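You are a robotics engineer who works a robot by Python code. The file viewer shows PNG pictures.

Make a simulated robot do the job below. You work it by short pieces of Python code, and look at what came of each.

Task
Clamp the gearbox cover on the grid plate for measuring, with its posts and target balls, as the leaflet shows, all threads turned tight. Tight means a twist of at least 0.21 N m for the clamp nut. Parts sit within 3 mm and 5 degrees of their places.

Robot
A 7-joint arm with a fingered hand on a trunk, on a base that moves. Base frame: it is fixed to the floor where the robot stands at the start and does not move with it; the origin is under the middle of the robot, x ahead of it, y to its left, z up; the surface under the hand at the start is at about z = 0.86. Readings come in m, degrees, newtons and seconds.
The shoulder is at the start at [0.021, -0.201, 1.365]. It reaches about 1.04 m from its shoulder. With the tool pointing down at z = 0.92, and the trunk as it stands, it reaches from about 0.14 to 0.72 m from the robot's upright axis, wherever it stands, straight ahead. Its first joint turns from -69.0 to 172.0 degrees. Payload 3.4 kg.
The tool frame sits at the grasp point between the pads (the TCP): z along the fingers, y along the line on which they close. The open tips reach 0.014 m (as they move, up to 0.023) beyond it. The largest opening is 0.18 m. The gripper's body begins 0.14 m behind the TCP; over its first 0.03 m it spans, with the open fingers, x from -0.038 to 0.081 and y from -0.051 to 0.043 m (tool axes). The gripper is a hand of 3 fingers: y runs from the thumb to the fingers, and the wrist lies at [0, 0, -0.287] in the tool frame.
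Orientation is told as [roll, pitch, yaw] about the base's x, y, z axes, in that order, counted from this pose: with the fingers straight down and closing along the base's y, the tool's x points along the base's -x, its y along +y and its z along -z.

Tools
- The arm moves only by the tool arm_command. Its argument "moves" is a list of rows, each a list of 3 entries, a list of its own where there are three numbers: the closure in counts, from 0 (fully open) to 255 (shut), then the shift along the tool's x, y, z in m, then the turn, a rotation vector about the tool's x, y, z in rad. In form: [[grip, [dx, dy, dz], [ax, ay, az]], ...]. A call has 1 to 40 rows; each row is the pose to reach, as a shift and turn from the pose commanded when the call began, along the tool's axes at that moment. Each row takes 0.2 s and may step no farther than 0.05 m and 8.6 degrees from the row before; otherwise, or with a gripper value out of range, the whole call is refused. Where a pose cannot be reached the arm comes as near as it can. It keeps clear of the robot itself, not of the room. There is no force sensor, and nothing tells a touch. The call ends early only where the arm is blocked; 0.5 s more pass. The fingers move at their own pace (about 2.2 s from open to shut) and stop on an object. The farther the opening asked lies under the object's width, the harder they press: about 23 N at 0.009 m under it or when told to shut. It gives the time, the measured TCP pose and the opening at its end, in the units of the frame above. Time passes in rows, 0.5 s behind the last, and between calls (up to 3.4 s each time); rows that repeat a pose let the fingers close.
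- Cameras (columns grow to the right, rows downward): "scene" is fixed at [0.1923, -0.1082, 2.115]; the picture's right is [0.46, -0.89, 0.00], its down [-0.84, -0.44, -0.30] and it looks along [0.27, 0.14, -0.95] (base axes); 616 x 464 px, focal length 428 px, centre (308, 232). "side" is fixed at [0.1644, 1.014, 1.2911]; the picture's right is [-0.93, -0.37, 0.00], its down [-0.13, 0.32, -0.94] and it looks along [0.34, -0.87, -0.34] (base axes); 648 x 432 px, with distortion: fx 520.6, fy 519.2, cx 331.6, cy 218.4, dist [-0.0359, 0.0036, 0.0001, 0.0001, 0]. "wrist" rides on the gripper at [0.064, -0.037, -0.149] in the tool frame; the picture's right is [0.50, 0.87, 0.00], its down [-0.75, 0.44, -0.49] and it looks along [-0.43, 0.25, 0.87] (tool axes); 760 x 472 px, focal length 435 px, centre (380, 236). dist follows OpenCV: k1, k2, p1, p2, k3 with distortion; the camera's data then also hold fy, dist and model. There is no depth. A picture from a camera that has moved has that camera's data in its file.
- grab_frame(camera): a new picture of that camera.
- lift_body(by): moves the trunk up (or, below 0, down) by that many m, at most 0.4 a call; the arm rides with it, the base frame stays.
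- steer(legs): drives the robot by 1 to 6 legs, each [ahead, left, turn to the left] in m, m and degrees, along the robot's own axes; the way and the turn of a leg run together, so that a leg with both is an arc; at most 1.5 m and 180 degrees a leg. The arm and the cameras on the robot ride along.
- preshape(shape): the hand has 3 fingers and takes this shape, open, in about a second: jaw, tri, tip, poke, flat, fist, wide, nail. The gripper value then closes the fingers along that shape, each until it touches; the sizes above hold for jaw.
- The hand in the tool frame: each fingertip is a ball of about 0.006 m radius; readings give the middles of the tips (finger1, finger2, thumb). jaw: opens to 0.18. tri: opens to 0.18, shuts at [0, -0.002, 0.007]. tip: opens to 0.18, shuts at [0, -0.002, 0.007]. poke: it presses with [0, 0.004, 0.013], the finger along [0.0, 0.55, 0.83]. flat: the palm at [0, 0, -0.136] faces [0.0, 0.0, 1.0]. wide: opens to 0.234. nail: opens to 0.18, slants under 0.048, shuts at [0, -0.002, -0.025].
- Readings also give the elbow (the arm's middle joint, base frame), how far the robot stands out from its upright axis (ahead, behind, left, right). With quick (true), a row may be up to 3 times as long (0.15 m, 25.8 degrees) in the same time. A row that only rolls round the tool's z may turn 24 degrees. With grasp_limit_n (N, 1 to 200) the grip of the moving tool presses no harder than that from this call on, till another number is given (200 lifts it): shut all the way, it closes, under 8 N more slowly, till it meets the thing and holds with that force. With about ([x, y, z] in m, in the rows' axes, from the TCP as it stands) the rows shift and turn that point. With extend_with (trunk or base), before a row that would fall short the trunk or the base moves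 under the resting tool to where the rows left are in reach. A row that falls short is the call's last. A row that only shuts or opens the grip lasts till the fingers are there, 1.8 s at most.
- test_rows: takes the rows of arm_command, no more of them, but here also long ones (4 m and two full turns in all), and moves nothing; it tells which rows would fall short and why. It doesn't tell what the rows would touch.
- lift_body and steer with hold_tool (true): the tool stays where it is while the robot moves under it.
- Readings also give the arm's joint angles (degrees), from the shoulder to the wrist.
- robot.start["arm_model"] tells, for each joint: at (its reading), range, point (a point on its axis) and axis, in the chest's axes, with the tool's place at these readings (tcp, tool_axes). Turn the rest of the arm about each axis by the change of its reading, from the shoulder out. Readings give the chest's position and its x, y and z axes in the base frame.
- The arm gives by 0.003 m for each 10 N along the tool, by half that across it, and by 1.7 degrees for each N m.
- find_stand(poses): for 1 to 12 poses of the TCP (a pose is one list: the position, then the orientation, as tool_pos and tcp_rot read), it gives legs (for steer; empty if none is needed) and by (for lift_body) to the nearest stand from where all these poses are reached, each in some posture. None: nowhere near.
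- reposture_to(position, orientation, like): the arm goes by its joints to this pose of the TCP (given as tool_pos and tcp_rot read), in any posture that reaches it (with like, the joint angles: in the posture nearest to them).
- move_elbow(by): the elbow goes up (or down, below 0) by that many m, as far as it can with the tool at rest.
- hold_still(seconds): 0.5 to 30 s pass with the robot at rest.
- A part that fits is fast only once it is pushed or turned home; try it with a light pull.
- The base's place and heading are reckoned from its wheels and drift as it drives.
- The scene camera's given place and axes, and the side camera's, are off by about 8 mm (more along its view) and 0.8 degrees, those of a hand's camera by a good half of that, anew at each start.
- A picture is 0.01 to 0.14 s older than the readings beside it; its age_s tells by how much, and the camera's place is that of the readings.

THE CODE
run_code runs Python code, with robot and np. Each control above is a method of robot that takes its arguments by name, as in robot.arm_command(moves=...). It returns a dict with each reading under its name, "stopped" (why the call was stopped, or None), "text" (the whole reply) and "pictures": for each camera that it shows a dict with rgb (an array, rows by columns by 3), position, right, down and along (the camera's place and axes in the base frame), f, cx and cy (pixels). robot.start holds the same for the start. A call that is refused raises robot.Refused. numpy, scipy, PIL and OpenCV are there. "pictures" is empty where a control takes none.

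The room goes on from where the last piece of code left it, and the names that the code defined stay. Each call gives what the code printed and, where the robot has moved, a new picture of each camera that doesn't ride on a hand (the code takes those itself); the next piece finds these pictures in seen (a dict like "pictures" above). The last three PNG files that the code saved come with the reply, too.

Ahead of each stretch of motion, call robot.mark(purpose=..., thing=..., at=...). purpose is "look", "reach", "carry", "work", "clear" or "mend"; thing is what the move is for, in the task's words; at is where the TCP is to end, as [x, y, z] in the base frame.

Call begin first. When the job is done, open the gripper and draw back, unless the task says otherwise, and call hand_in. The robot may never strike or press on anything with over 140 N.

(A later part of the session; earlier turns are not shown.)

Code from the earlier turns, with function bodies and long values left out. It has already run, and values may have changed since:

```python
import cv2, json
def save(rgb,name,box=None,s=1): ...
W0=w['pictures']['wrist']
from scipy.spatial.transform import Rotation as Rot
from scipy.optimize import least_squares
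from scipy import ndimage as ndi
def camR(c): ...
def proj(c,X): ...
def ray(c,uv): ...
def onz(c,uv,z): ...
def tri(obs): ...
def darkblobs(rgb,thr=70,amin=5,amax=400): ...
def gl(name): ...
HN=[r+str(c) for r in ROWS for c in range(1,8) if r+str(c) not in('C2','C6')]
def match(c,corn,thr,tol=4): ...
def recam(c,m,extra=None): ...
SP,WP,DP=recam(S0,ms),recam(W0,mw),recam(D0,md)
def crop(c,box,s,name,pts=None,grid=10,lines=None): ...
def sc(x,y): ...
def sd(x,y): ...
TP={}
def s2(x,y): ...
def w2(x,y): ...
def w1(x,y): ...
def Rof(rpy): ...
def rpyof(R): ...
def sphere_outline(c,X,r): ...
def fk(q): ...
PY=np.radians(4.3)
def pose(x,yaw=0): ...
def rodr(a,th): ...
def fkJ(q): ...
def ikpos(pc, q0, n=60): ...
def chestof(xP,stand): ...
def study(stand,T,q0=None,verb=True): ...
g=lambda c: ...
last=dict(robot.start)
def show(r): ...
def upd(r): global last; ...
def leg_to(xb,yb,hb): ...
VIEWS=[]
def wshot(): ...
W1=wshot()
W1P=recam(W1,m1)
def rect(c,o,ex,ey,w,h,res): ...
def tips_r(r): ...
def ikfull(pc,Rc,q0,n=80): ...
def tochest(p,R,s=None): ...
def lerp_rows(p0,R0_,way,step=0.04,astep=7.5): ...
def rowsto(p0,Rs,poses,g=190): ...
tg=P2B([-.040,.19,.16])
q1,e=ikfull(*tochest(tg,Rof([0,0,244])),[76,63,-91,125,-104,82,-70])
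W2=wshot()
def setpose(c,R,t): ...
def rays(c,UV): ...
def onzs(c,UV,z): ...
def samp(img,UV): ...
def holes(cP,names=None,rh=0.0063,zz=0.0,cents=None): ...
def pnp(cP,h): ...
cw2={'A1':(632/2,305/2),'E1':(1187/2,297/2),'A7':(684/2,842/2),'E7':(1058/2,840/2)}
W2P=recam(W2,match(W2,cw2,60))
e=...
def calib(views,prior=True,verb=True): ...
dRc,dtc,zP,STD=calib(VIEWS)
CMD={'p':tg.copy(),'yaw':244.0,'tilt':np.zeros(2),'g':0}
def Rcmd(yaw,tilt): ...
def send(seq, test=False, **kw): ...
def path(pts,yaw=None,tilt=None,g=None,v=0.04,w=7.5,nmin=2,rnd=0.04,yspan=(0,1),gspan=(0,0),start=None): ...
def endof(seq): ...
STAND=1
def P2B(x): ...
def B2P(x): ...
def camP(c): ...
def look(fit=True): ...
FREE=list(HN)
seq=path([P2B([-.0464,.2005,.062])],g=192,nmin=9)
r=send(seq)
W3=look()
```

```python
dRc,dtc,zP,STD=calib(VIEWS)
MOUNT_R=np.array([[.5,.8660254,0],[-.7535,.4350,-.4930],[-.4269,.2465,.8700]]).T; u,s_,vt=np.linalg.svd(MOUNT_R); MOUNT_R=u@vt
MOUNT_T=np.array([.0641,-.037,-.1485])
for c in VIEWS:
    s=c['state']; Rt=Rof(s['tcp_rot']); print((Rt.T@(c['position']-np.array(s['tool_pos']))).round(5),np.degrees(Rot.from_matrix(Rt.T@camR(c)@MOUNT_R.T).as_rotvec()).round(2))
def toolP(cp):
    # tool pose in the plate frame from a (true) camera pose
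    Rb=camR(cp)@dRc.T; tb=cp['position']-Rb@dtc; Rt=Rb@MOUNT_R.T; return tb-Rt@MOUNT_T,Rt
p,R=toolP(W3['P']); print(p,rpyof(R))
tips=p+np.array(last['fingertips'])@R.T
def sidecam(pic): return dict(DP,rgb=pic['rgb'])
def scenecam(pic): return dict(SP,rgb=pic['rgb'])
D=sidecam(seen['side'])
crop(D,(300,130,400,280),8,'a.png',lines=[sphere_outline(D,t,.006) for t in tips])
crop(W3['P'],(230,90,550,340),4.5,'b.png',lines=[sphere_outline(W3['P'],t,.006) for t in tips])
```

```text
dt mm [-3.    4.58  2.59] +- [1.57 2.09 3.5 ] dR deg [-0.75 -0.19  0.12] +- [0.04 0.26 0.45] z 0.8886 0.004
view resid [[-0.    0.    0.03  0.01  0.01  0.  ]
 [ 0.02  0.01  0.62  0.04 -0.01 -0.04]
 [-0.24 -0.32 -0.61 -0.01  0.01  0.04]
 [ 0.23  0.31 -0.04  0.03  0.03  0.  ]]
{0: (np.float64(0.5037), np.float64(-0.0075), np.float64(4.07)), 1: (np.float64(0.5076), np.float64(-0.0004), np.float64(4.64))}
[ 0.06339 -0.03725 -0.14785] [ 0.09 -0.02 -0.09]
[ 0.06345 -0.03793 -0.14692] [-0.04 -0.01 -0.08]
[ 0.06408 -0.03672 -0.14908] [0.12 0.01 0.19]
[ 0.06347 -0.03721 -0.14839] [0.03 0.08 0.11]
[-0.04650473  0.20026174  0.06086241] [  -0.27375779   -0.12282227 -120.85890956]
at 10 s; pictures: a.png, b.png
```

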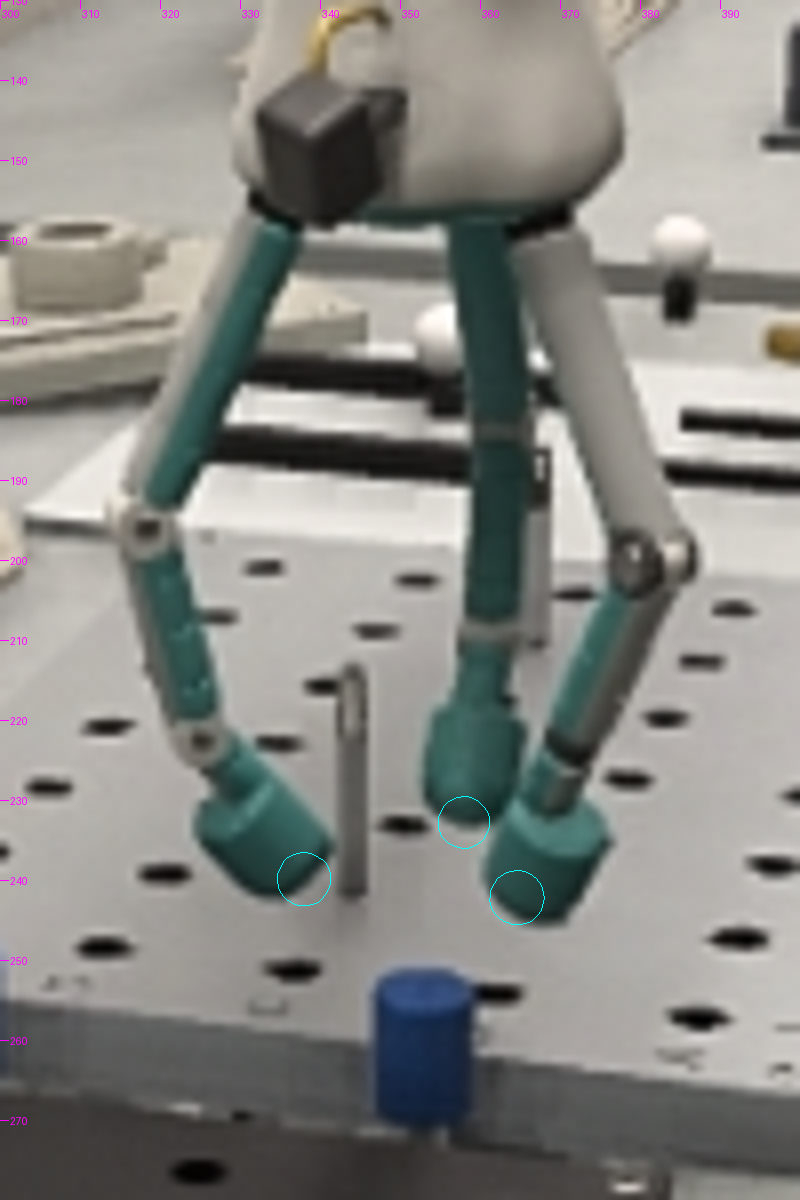

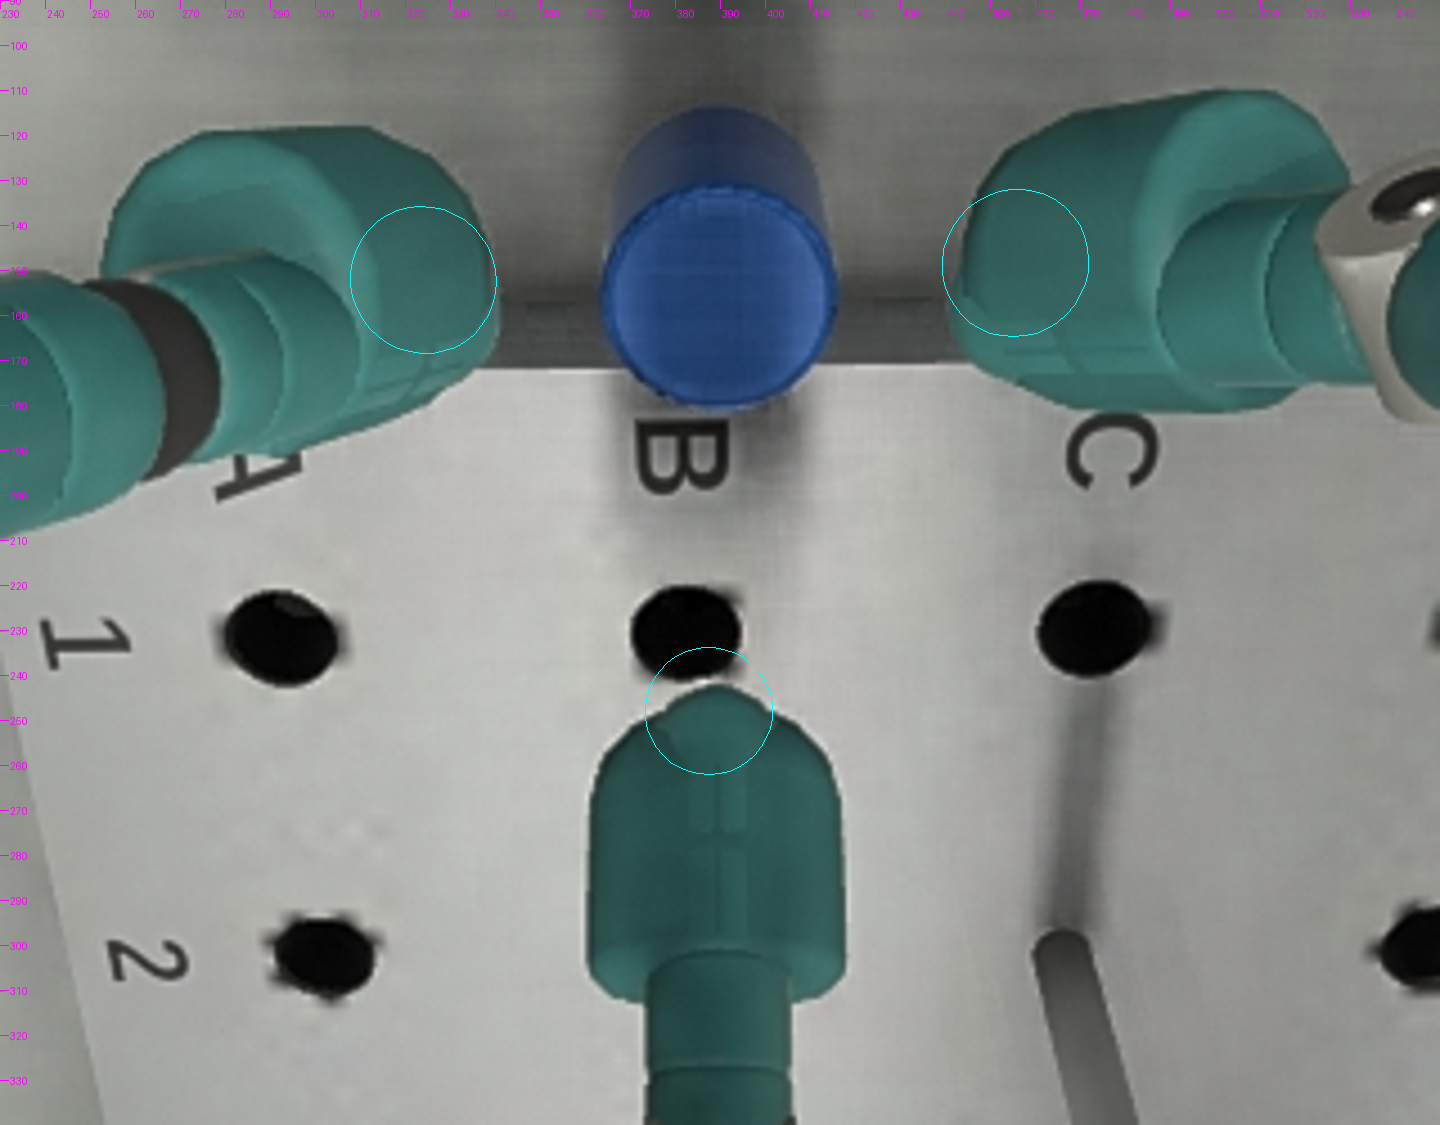

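```python
from scipy.spatial import ConvexHull
def colness(rgb,col):
    a=np.asarray(rgb).astype(float); R,G,B=a[...,0],a[...,1],a[...,2]; s=a.sum(2)/3+12
    return {'blue':(B-G)/s,'red':(R-G)/s,'yel':((R+G)/2-B)/s,'green':(G-np.maximum(B,R))/s}[col]
def tealmask(rgb):
    a=np.asarray(rgb).astype(float); R,G,B=a[...,0],a[...,1],a[...,2]; s=a.sum(2)/3+12
    return (((G-R)/s>.22)&(np.abs(G-B)/s<.2)).astype(float)
def axes_of(ax):
    ax=np.array(ax,float); ax/=np.linalg.norm(ax); a=np.cross([0,1,0],ax); a/=np.linalg.norm(a); return a,np.cross(ax,a),ax
TH=np.linspace(0,2*np.pi,90,endpoint=False)
def lathe(top,ax,prof):
    a,b,z=axes_of(ax); ring=np.outer(np.cos(TH),a)+np.outer(np.sin(TH),b)
    return np.vstack([top-z*d+ring*r for d,r in prof])
def hullpts(c,X,n=120):
    U=proj(c,X); U=U[ConvexHull(U).vertices]; U=np.vstack([U,U[:1]]); s=np.r_[0,np.cumsum(np.linalg.norm(np.diff(U,axis=0),axis=1))]
    t=np.linspace(0,s[-1],n,endpoint=False); j=np.searchsorted(s,t,side='right')-1; d=U[j+1]-U[j]; d/=np.linalg.norm(d,axis=1)[:,None]
    return U[j]+d*(t-s[j])[:,None],np.stack([d[:,1],-d[:,0]],1)
def edges(img,teal,pts,nrm,w,minc):
    ts=np.arange(-w,w+.01,.25); S=pts[:,None,:]+ts[None,:,None]*nrm[:,None,:]; v=samp(img,S); tl=samp(teal,S).max(1) if teal is not None else np.zeros(len(pts))
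    out=[];nn=[]; Hh,Ww=img.shape
    for i in range(len(pts)):
        if tl[i]>.5 or S[i,:,0].min()<1 or S[i,:,1].min()<1 or S[i,:,0].max()>Ww-1 or S[i,:,1].max()>Hh-1: continue
        hi,lo=v[i,:4].mean(),v[i,-4:].mean()
        if hi-lo<minc: continue
        fr=np.clip((v[i]-lo)/(hi-lo),0,1); e=-w-.125+fr.sum()*.25
        out.append(pts[i]+nrm[i]*e); nn.append(nrm[i])
    return np.array(out).reshape(-1,2),np.array(nn).reshape(-1,2)
def fitshape(cams,shape,p0,imgf,minc=.15,ws=(6,4,3,2.5),prior=None,verb=False):
    p=np.array(p0,float); imgs=[(imgf(c['rgb']),tealmask(c['rgb'])) for c in cams]
    for w in ws:
        E=[edges(im,tl,*hullpts(c,shape(p)),w,minc) for c,(im,tl) in zip(cams,imgs)]
        def f(q):
            X=shape(q*1e-3); res=[]
            for c,(e,n) in zip(cams,E):
                if len(e): res.append((proj(c,X)@n.T).max(0)-(e*n).sum(1))
            if prior is not None: res.append(prior(q*1e-3))
            return np.concatenate(res)
        r=least_squares(f,p*1e3,loss='cauchy',f_scale=.5,diff_step=None); p=r.x*1e-3
    if verb: print('edge pts',[len(e) for e,n in E],'med res',np.median(np.abs(r.fun)).round(2))
    return p
def closed(U): return np.vstack([U,U[:1]])
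for v in VIEWS[:3]: pass
cams=[SP,DP,W1['P'],W2['P'],W3['P']]
for k in('blue4','blue3'):
    sh=lambda p:lathe(p[:3],[0,0,1],[(0,p[3]-.0007),(.0007,p[3]),(p[4],p[3])])
    p=fitshape(cams,sh,[*TP[k],.012,.03],lambda a:colness(a,'blue'),verb=True); print(k,(p*1e3).round(2))
    p=fitshape([W2['P'],W3['P']],sh,p,lambda a:colness(a,'blue'),verb=True); print(k,(p*1e3).round(2))
for k,col,r0,h0 in(('blue1','blue',.012,.03),('blue2','blue',.012,.03),('yel1','yel',.012,.044),('yel2','yel',.012,.044),('red1','red',.01,.05),('red2','red',.01,.05),('red3','red',.01,.05)):
    ch=.004 if col=='red' else .0007
    sh=lambda p:lathe(p[:3],[0,0,1],[(0,p[3]-ch),(ch,p[3]),(p[4],p[3])])
    p=fitshape([SP,DP]+([W1['P']] if k not in('red1','red3') else []),sh,[*TP[k],r0,h0],lambda a:colness(a,col),ws=(3,2.5,2.5)); print(k,(p*1e3).round(2))
```

```text
edge pts [120, 120, 120, 120, 120] med res 0.29
blue4 [-45.78 201.33  24.29  11.67  30.12]
edge pts [120, 120] med res 0.15
blue4 [-45.76 200.67  22.03  11.86  29.85]
edge pts [120, 62, 120, 120, 114] med res 0.23
blue3 [ 64.66 214.18  23.72  11.69  29.59]
edge pts [120, 114] med res 0.11
blue3 [ 65.2  213.91  22.69  11.75  29.85]
blue1 [ 72.18 536.78  23.81  10.9   31.17]
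blue2 [194.96 286.34  23.48  10.86  30.6 ]
yel1 [-39.44 571.    37.03  11.06  44.28]
yel2 [158.65 385.61  37.13  10.87  44.31]
red1 [-142.97  470.8    45.66    8.85   52.38]
red2 [221.3  399.67  45.19   8.69  52.28]
red3 [286.98 280.21  45.28   8.66  51.77]
at 10 s; pictures: none, as the robot has not moved
```

```python
def errB(c):
    # commanded pose minus seen pose, base frame
    p,R=toolP(c['P']); return c['cmd']['p']-P2B(p)
E=errB(W3); print(E)
tgt=P2B([-.0458,.2007,.0165])+E
seq=path([tgt],nmin=4)
seq+=[(192,tgt,CMD['yaw'],CMD['tilt']),(255,tgt,CMD['yaw'],CMD['tilt'])]
r=send(seq,grasp_limit_n=15); print(tips_r(r))
W4=look(); p,R=toolP(W4['P']); print(p,rpyof(R))
crop(W4['P'],(230,90,550,340),4,'a.png')
D=sidecam(seen['side']); crop(D,(310,200,400,290),9,'b.png')
```

```text
[0.00061545 0.00065557 0.00111733]
{'stopped': None, 'time': 12.3, 'tool_pos': [0.4455, 0.1969, 0.9039], 'tcp_rot': [-0.2, -0.1, -116.1], 'grip_width': 0.0207} q [71.2, 58.7, -96.0, 120.0, -110.0, 76.4, -68.9]
[[0.0127, 0.0071, 0.0074], [-0.0137, 0.0085, 0.0073], [-0.0006, -0.0148, 0.006]]
holes 8 rms 0.088 cam shift mm [0.9 0.8 0.1]
[-0.04628759  0.20145469  0.01624264] [-3.19189274e-01 -9.59679620e-02 -1.20865790e+02]
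at 12 s; pictures: scene, side, a.png, b.png
```

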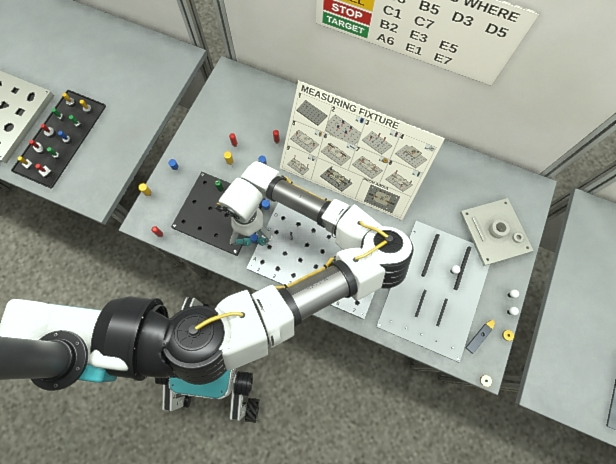

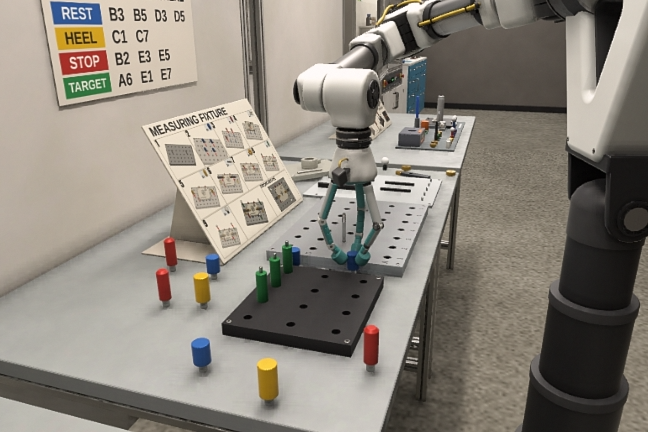

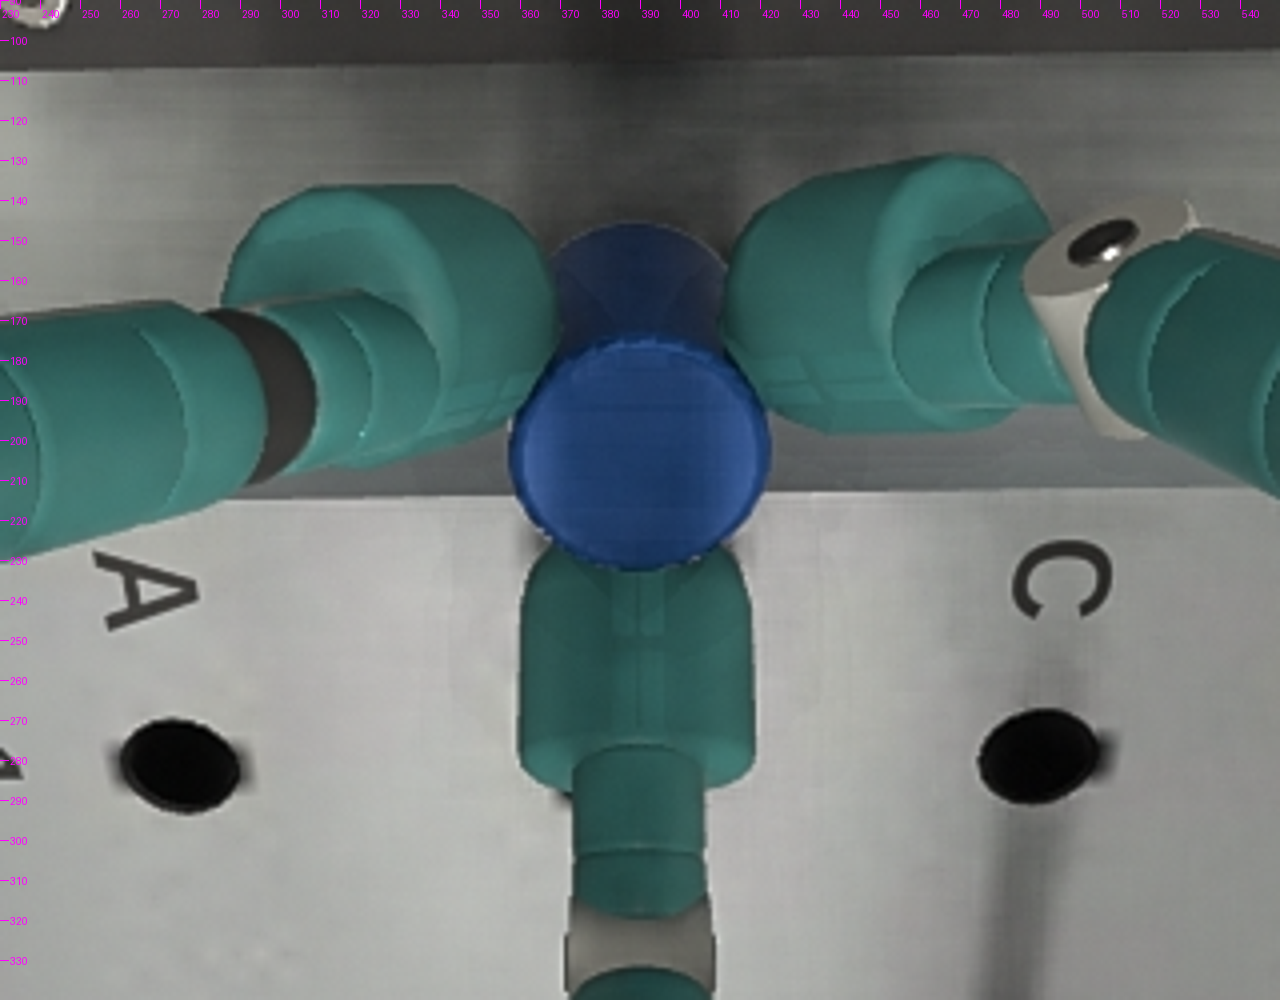

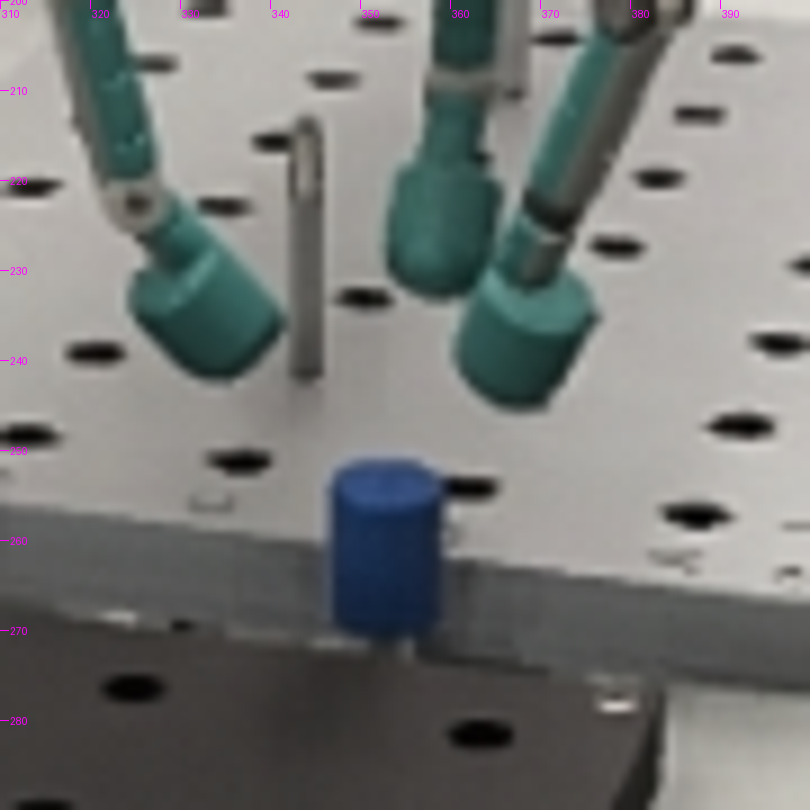

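```python
SPEC={'blue':dict(r=.012,h=.030,ch=.0007),'yel':dict(r=.012,h=.044,ch=.0007),'red':dict(r=.010,h=.052,ch=.004),'green':dict(r=.010,h=.050,ch=.001)}
def postshape(col):
    s=SPEC[col]; prof=[(0,s['r']-s['ch']),(s['ch'],s['r']),(s['h'],s['r'])]
    return lambda p:lathe(p[:3],[p[3]*20,p[4]*20,1],prof)
def fixcams():
    a=robot.grab_frame(camera='side')['pictures']['side']; b=robot.grab_frame(camera='scene')['pictures']['scene']
    return sidecam(a),scenecam(b)
def fitpost(cams,col,top,sz=.001,st=.001,ws=(7,5,3,2.5),verb=True):
    p0=np.r_[top,0,0]
    pr=lambda q:np.r_[(q[2]-p0[2])/sz,q[3:]/st]*.5
    p=fitshape(cams,postshape(col),p0,lambda a:colness(a,col),ws=ws,prior=pr,verb=verb)
    ax=np.array([p[3]*20,p[4]*20,1]); ax/=np.linalg.norm(ax); peg=p[:3]-ax*(SPEC[col]['h']+.012)
    if verb: print('top',(p[:3]*1e3).round(2),'lean deg',np.degrees(ax[:2]).round(2),'peg',(peg*1e3).round(2))
    return p,ax,peg
def outline(c,X): return closed(hullpts(c,X)[0])
p,ax,peg=fitpost([W4['P']],'blue',[-.0458,.2007,.022])
pt_,Rt_=toolP(W4['P']); print('top in tool',(Rt_.T@(p[:3]-pt_)*1e3).round(2))
hole=gl('B5')
robot.mark(purpose='carry',thing='rest post to B5',at=P2B(hole+[0,0,.0245]).round(3).tolist())
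seq=path([CMD['p']+[0,0,.075],P2B(hole+[0,0,.092])+E,P2B(hole+[0,0,.043])+E])
print(len(seq),send(seq,test=True))
r=send(seq); print(tips_r(r))
W5=look(); pt_,Rt_=toolP(W5['P']); print(pt_,rpyof(Rt_))
D,S=fixcams()
p,ax,peg=fitpost([W5['P']],'blue',pt_+[0,0,.0058])
print('top in tool',(Rt_.T@(p[:3]-pt_)*1e3).round(2))
crop(W5['P'],(230,40,550,340),4,'a.png',lines=[outline(W5['P'],postshape('blue')(p))])
crop(D,(330,160,430,250),9,'b.png',lines=[outline(D,postshape('blue')(p))])
```

```text
edge pts [56] med res 0.06
top [-46.12 199.82  21.62] lean deg [ 0.66 -0.31] peg [-46.6  200.05 -20.37]
top in tool [-1.32  0.95 -5.38]
12 every row is in reach
{'stopped': None, 'time': 15.2, 'tool_pos': [0.4613, -0.0526, 0.9334], 'tcp_rot': [-0.2, -0.1, -116.1], 'grip_width': 0.0207} q [68.7, 98.6, -93.8, 120.0, -100.5, 67.1, -109.7]
[[0.0134, 0.0079, 0.007], [-0.0137, 0.0085, 0.0073], [-0.0006, -0.0148, 0.006]]
holes 9 rms 0.11 cam shift mm [1.9 0.1 0. ]
[-0.05021244 -0.0477755   0.04520298] [-3.75954381e-01 -5.24371207e-02 -1.20860326e+02]
edge pts [59] med res 0.07
top [-49.79 -50.54  48.88] lean deg [ 1.   -1.68] peg [-50.53 -49.31   6.91]
top in tool [-2.16  1.75 -3.69]
at 15 s; pictures: scene, side, a.png, b.png
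```

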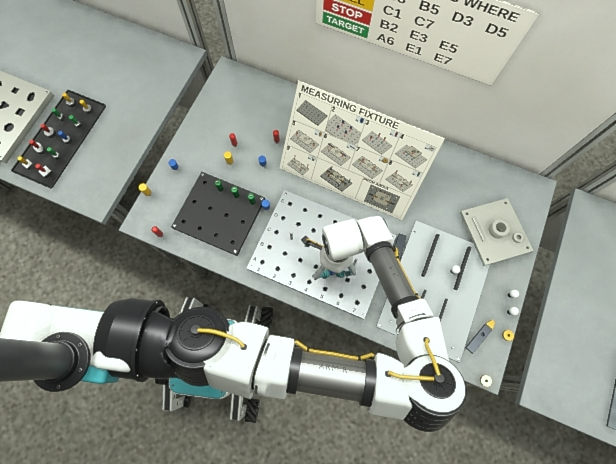

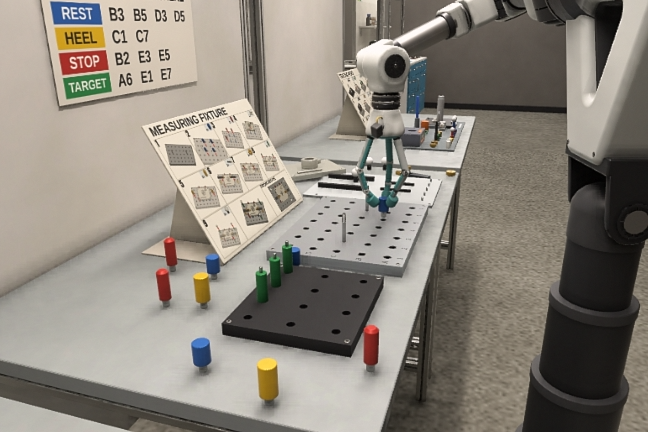

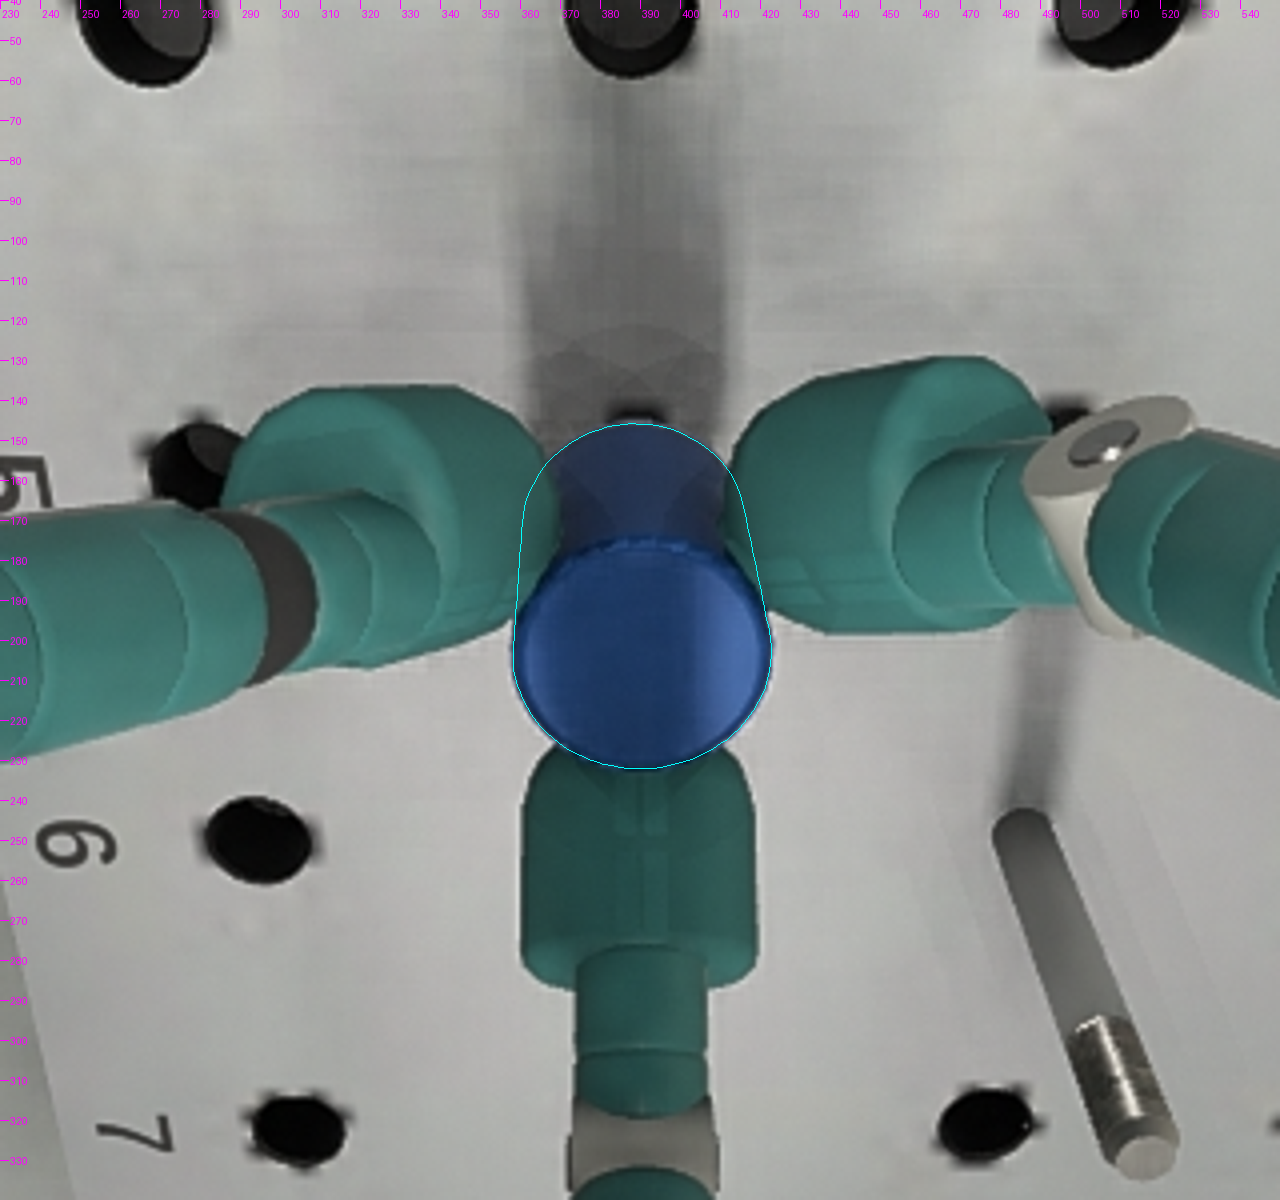

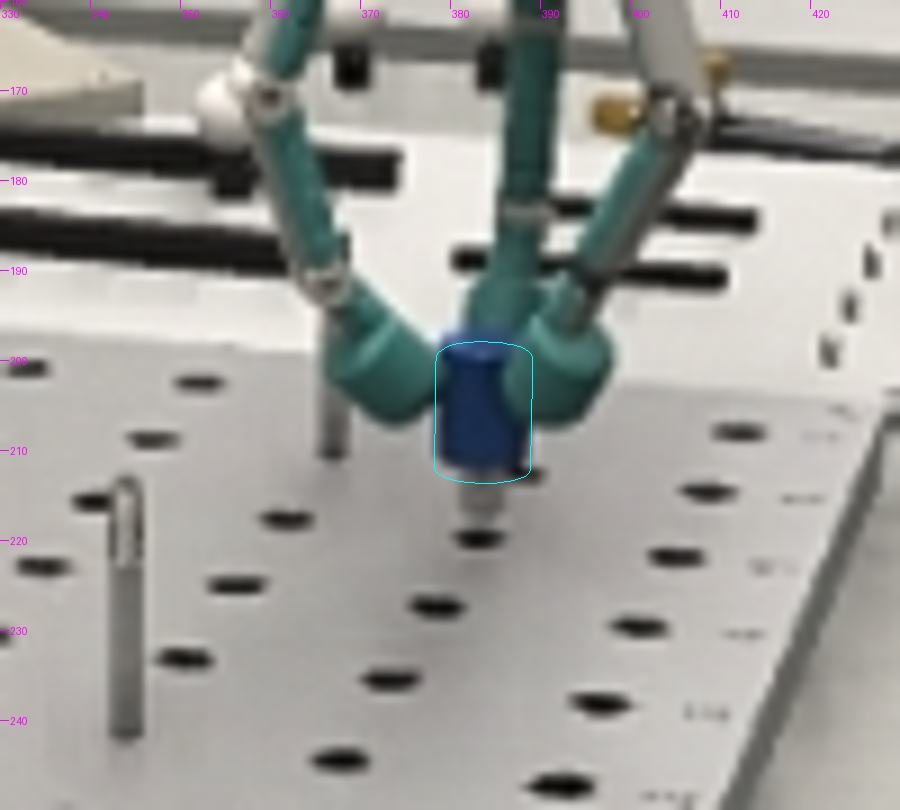

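```python
for nm,c in(('S',SP),('D',DP)):
    h=holes(c,rh=.0065); print(nm,len(h))
    if len(h)>12:
        c2,e=pnp(c,h); print(e,(c2['position']-c['position']).round(4))
def fitpost(cams,col,top,sz=.0002,st=.002,ws=(7,5,3,2.5),verb=True):
    p0=np.r_[top,0,0,0]; s=SPEC[col]
    sh=lambda p:lathe(p[:3],[p[3]*20,p[4]*20,1],[(-p[5],s['r']-s['ch']+p[5]),(s['ch'],s['r']+p[5]),(s['h'],s['r']+p[5])])
    pr=lambda q:np.r_[(q[2]-p0[2])/sz*2,q[3:5]/st,q[5]/.0005]*.5
    p=fitshape(cams,sh,p0,lambda a:colness(a,col),ws=ws,prior=pr,verb=verb)
    ax=np.array([p[3]*20,p[4]*20,1]); ax/=np.linalg.norm(ax); peg=p[:3]-ax*(SPEC[col]['h']+.012)
    if verb: print('top',(p[:3]*1e3).round(2),'lean deg',np.degrees(ax[:2]).round(2),'peg',(peg*1e3).round(2),'dr',(p[5]*1e3).round(2))
    return p,ax,peg
p4,R4=toolP(W4['P']); p,ax,peg=fitpost([W4['P']],'blue',[-.0458,.2007,.022]); print('in tool',(R4.T@(p[:3]-p4)*1e3).round(2))
p,ax,peg=fitpost([W5['P']],'blue',pt_+[0,0,.0058]); print('in tool',(Rt_.T@(p[:3]-pt_)*1e3).round(2))
p,ax,peg=fitpost([W3['P']],'blue',[-.0458,.2007,.022])
p,ax,peg=fitpost([W2['P']],'blue',[-.0458,.2007,.022])
hc=np.array([gl(k) for k in HN]); ring=lambda c,r,z=0:closed(np.stack([c[0]+r*np.cos(TH),c[1]+r*np.sin(TH),0*TH+c[2]+z],1))
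crop(D,(290,190,430,280),9,'b.png',lines=[proj(D,ring(c,.0065)) for c in hc])
```

```text
S 33
0.07437225793062809 [-0.0013 -0.     -0.0004]
D 28
0.09645263334160879 [-0.      0.0002  0.001 ]
edge pts [56] med res 0.06
top [-46.12 199.97  22.  ] lean deg [ 0.68 -0.38] peg [-46.61 200.25 -20.  ] dr -0.05
in tool [-1.2   0.88 -5.76]
edge pts [60] med res 0.06
top [-49.81 -49.52  51.  ] lean deg [ 1.02 -1.43] peg [-50.56 -48.47   9.02] dr -0.19
in tool [-1.3   1.2  -5.81]
edge pts [120] med res 0.12
top [-45.81 200.69  22.  ] lean deg [-0.17  0.24] peg [-45.68 200.51 -20.  ] dr -0.15
edge pts [120] med res 0.11
top [-45.71 201.19  22.  ] lean deg [-0.49  8.34] peg [-45.35 195.08 -19.55] dr 0.03
at 15 s; pictures: b.png
```

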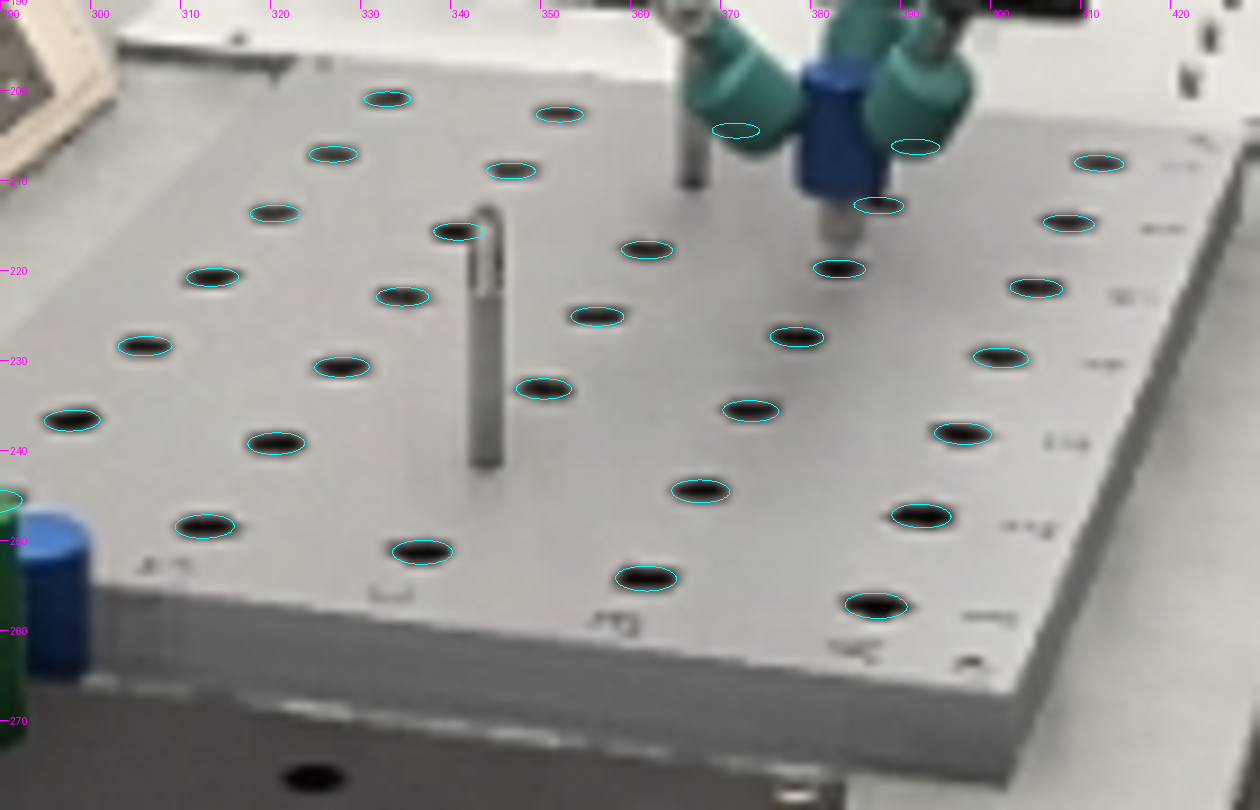

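```python
for nm in('SP','DP'):
    c=globals()[nm]; c2,e=pnp(c,holes(c,rh=.0065)); globals()[nm]=c2
def vB(d): return rodr([0,0,1],STD[STAND][2])@np.array(d,float)
p0=CMD['p'].copy()
seq=[(255,p0+vB([.0005,-.0012,-.002]),244,(0,0)),(255,p0+vB([.0005,-.0012,-.006]),244,(0,0)),(255,p0+vB([.0005,-.0012,-.010]),244,(0,0)),(255,p0+vB([.0005,-.0012,-.014]),244,(0,0))]
r=send(seq); print(tips_r(r))
W6=look(); pt_,Rt_=toolP(W6['P']); print(pt_,rpyof(Rt_))
D,S=fixcams()
p,ax,peg=fitpost([W6['P']],'blue',pt_+[0,0,.0058])
print('top in tool',(Rt_.T@(p[:3]-pt_)*1e3).round(2))
crop(W6['P'],(230,40,550,340),3,'a.png',lines=[outline(W6['P'],postshape('blue')(p))])
crop(D,(330,160,430,250),9,'b.png')
```

```text
{'stopped': None, 'time': 16.3, 'tool_pos': [0.4612, -0.0553, 0.9199], 'tcp_rot': [-0.3, -0.2, -116.1], 'grip_width': 0.0207} q [67.6, 97.7, -94.8, 118.8, -101.3, 65.1, -109.7]
[[0.0134, 0.0079, 0.007], [-0.0137, 0.0085, 0.0073], [-0.0006, -0.0148, 0.006]]
holes 9 rms 0.109 cam shift mm [ 0.6 -0.4  1.2]
[-0.0494568  -0.04984128  0.03125374] [-3.76760064e-01 -8.81954194e-02 -1.20880998e+02]
edge pts [58] med res 0.06
top [-49.06 -51.54  37.05] lean deg [ 1.  -1.3] peg [-49.79 -50.59  -4.93] dr -0.19
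top in tool [-1.26  1.18 -5.81]
at 16 s; pictures: scene, side, a.png, b.png
```

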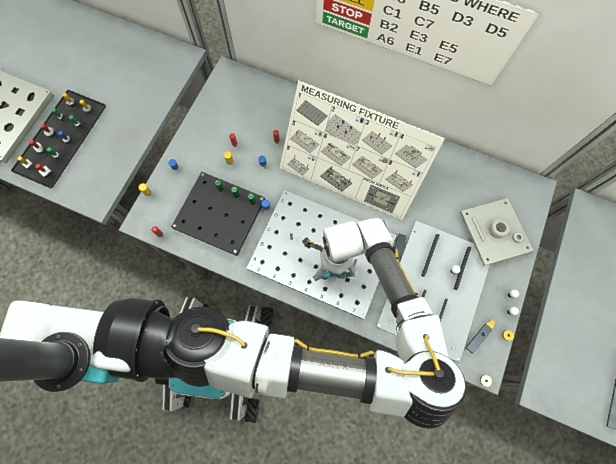

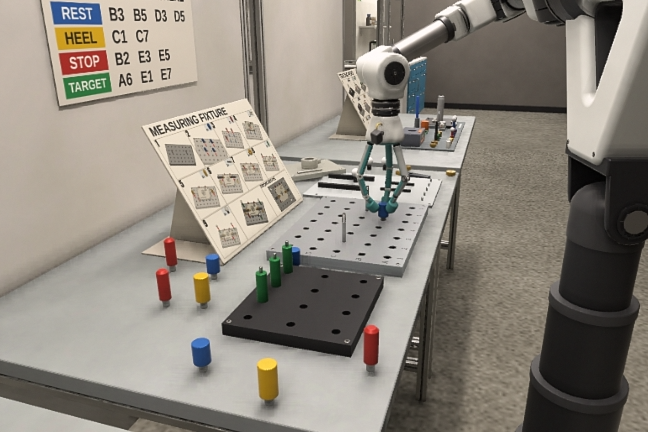

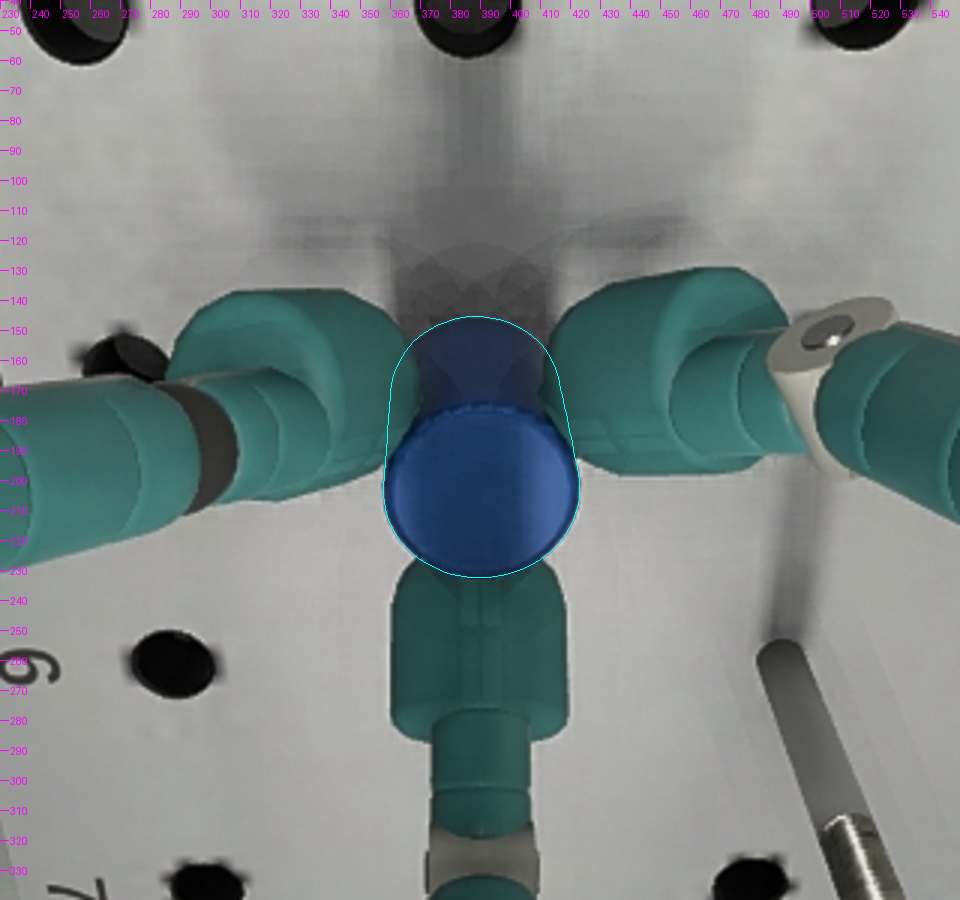

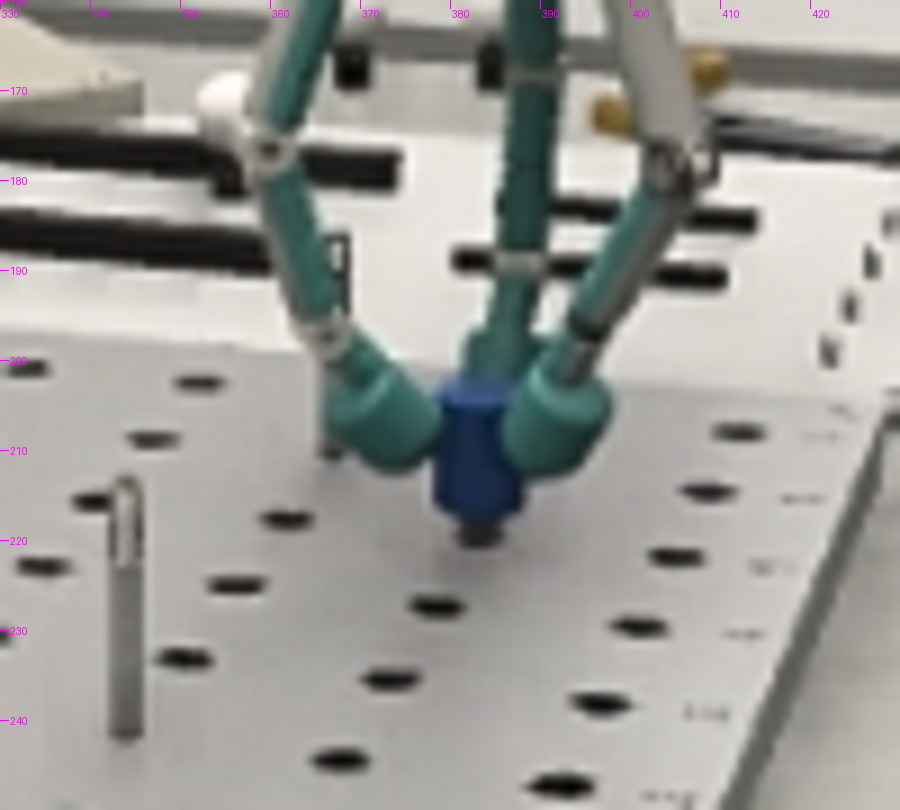

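```python
robot.mark(purpose='work',thing='rest post into B5',at=P2B(gl('B5')+[0,0,.022]).round(3).tolist())
p0=CMD['p'].copy()
seq=[(255,p0+vB([-.0003,.0006,-.004]),244,(0,0)),(255,p0+vB([-.0005,.001,-.008]),244,(0,0)),(255,p0+vB([-.0005,.001,-.0105]),244,(0,0))]
r=send(seq); print(tips_r(r))
W7=look(); pt_,Rt_=toolP(W7['P']); print(pt_,rpyof(Rt_))
D,S=fixcams()
p,ax,peg=fitpost([W7['P']],'blue',[-.05,-.05,.030])
print('top in tool',(Rt_.T@(p[:3]-pt_)*1e3).round(2))
ideal=postshape('blue')(np.r_[gl('B5')+[0,0,.03],0,0])
crop(W7['P'],(230,40,550,340),3,'a.png',lines=[outline(W7['P'],ideal)])
crop(D,(350,180,420,240),12,'b.png',lines=[outline(D,ideal)])
```

```text
{'stopped': None, 'time': 17.2, 'tool_pos': [0.4615, -0.0533, 0.9097], 'tcp_rot': [-0.2, -0.1, -116.1], 'grip_width': 0.0208} q [66.7, 96.9, -95.4, 118.1, -102.1, 63.8, -109.3]
[[0.0134, 0.0079, 0.007], [-0.0137, 0.0085, 0.0073], [-0.0006, -0.0148, 0.006]]
holes 8 rms 0.107 cam shift mm [ 0.2 -0.3  0.5]
[-0.04961767 -0.04913125  0.02198873] [-3.17498489e-01 -6.61050306e-02 -1.20846784e+02]
edge pts [57] med res 0.06
top [-49.61 -49.91  30.  ] lean deg [ 0.19 -0.06] peg [-49.75 -49.86 -12.  ] dr -0.29
top in tool [-0.67  0.36 -8.01]
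at 17 s; pictures: scene, side, a.png, b.png
```

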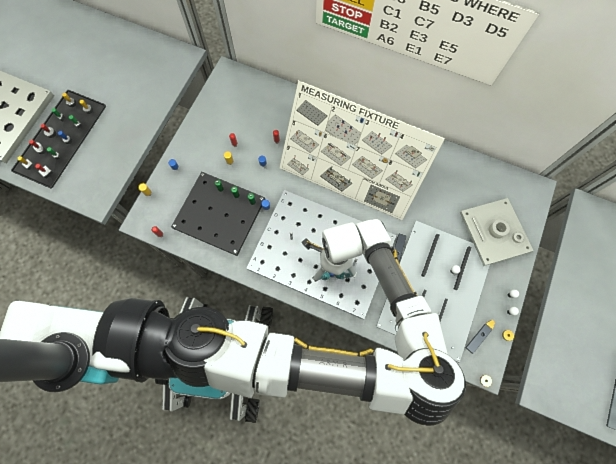

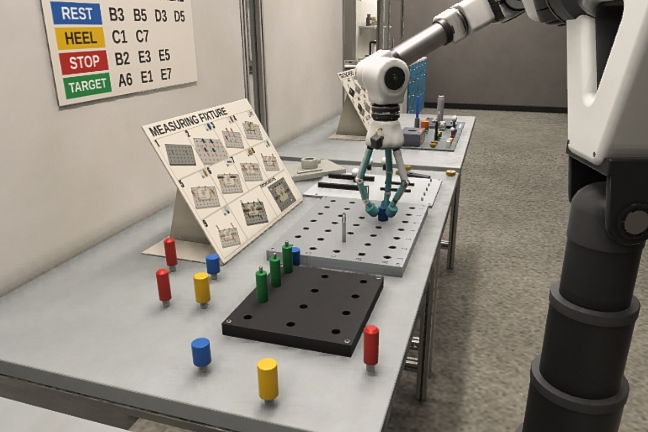

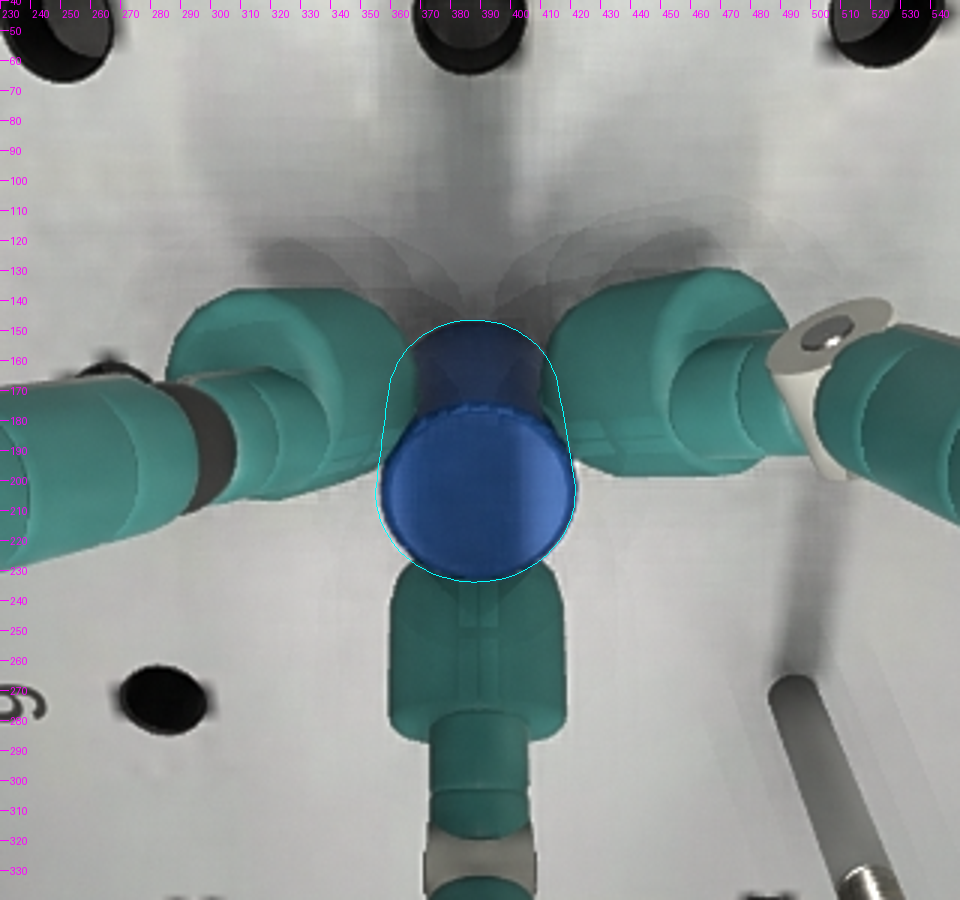

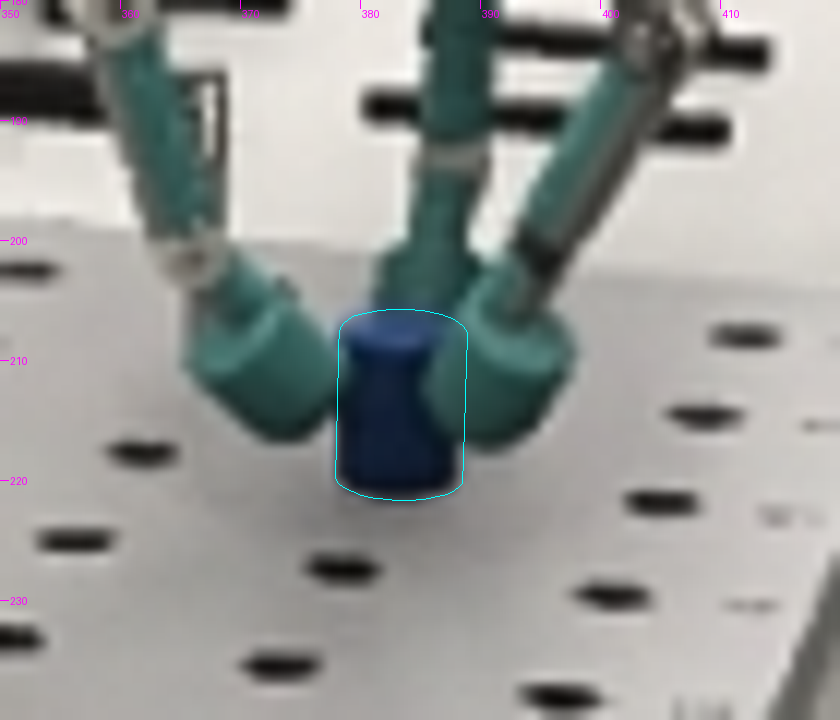

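```python
p0=CMD['p'].copy()
seq=[(255,p0+vB([0,0,-.002]),244,(0,0)),(255,p0+vB([0,0,-.004]),244,(0,0))]
r=send(seq); print(tips_r(r))
W8=look(); pt_,Rt_=toolP(W8['P']); print(pt_,rpyof(Rt_))
D,S=fixcams()
p,ax,peg=fitpost([W8['P']],'blue',[-.05,-.05,.030])
print('top in tool',(Rt_.T@(p[:3]-pt_)*1e3).round(2))
crop(W8['P'],(230,40,550,340),3,'a.png',lines=[outline(W8['P'],ideal)])
crop(D,(350,180,420,240),12,'b.png',lines=[outline(D,ideal)])
```

```text
{'stopped': None, 'time': 17.9, 'tool_pos': [0.4614, -0.0534, 0.9103], 'tcp_rot': [-0.1, -0.1, -116.1], 'grip_width': 0.0219} q [66.6, 96.8, -95.4, 117.9, -102.1, 63.6, -109.3]
[[0.012, 0.0071, 0.0065], [-0.0137, 0.0085, 0.0073], [-0.0006, -0.0148, 0.006]]
holes 8 rms 0.091 cam shift mm [ 1.  -0.3  0.1]
[-0.04947482 -0.04899894  0.02126503] [-2.32852307e-01 -5.51638757e-02 -1.20863526e+02]
edge pts [58] med res 0.07
top [-49.64 -49.87  30.  ] lean deg [ 0.33 -0.03] peg [-49.88 -49.85 -12.  ] dr -0.29
top in tool [-0.85  0.27 -8.74]
at 18 s; pictures: scene, side, a.png, b.png
```

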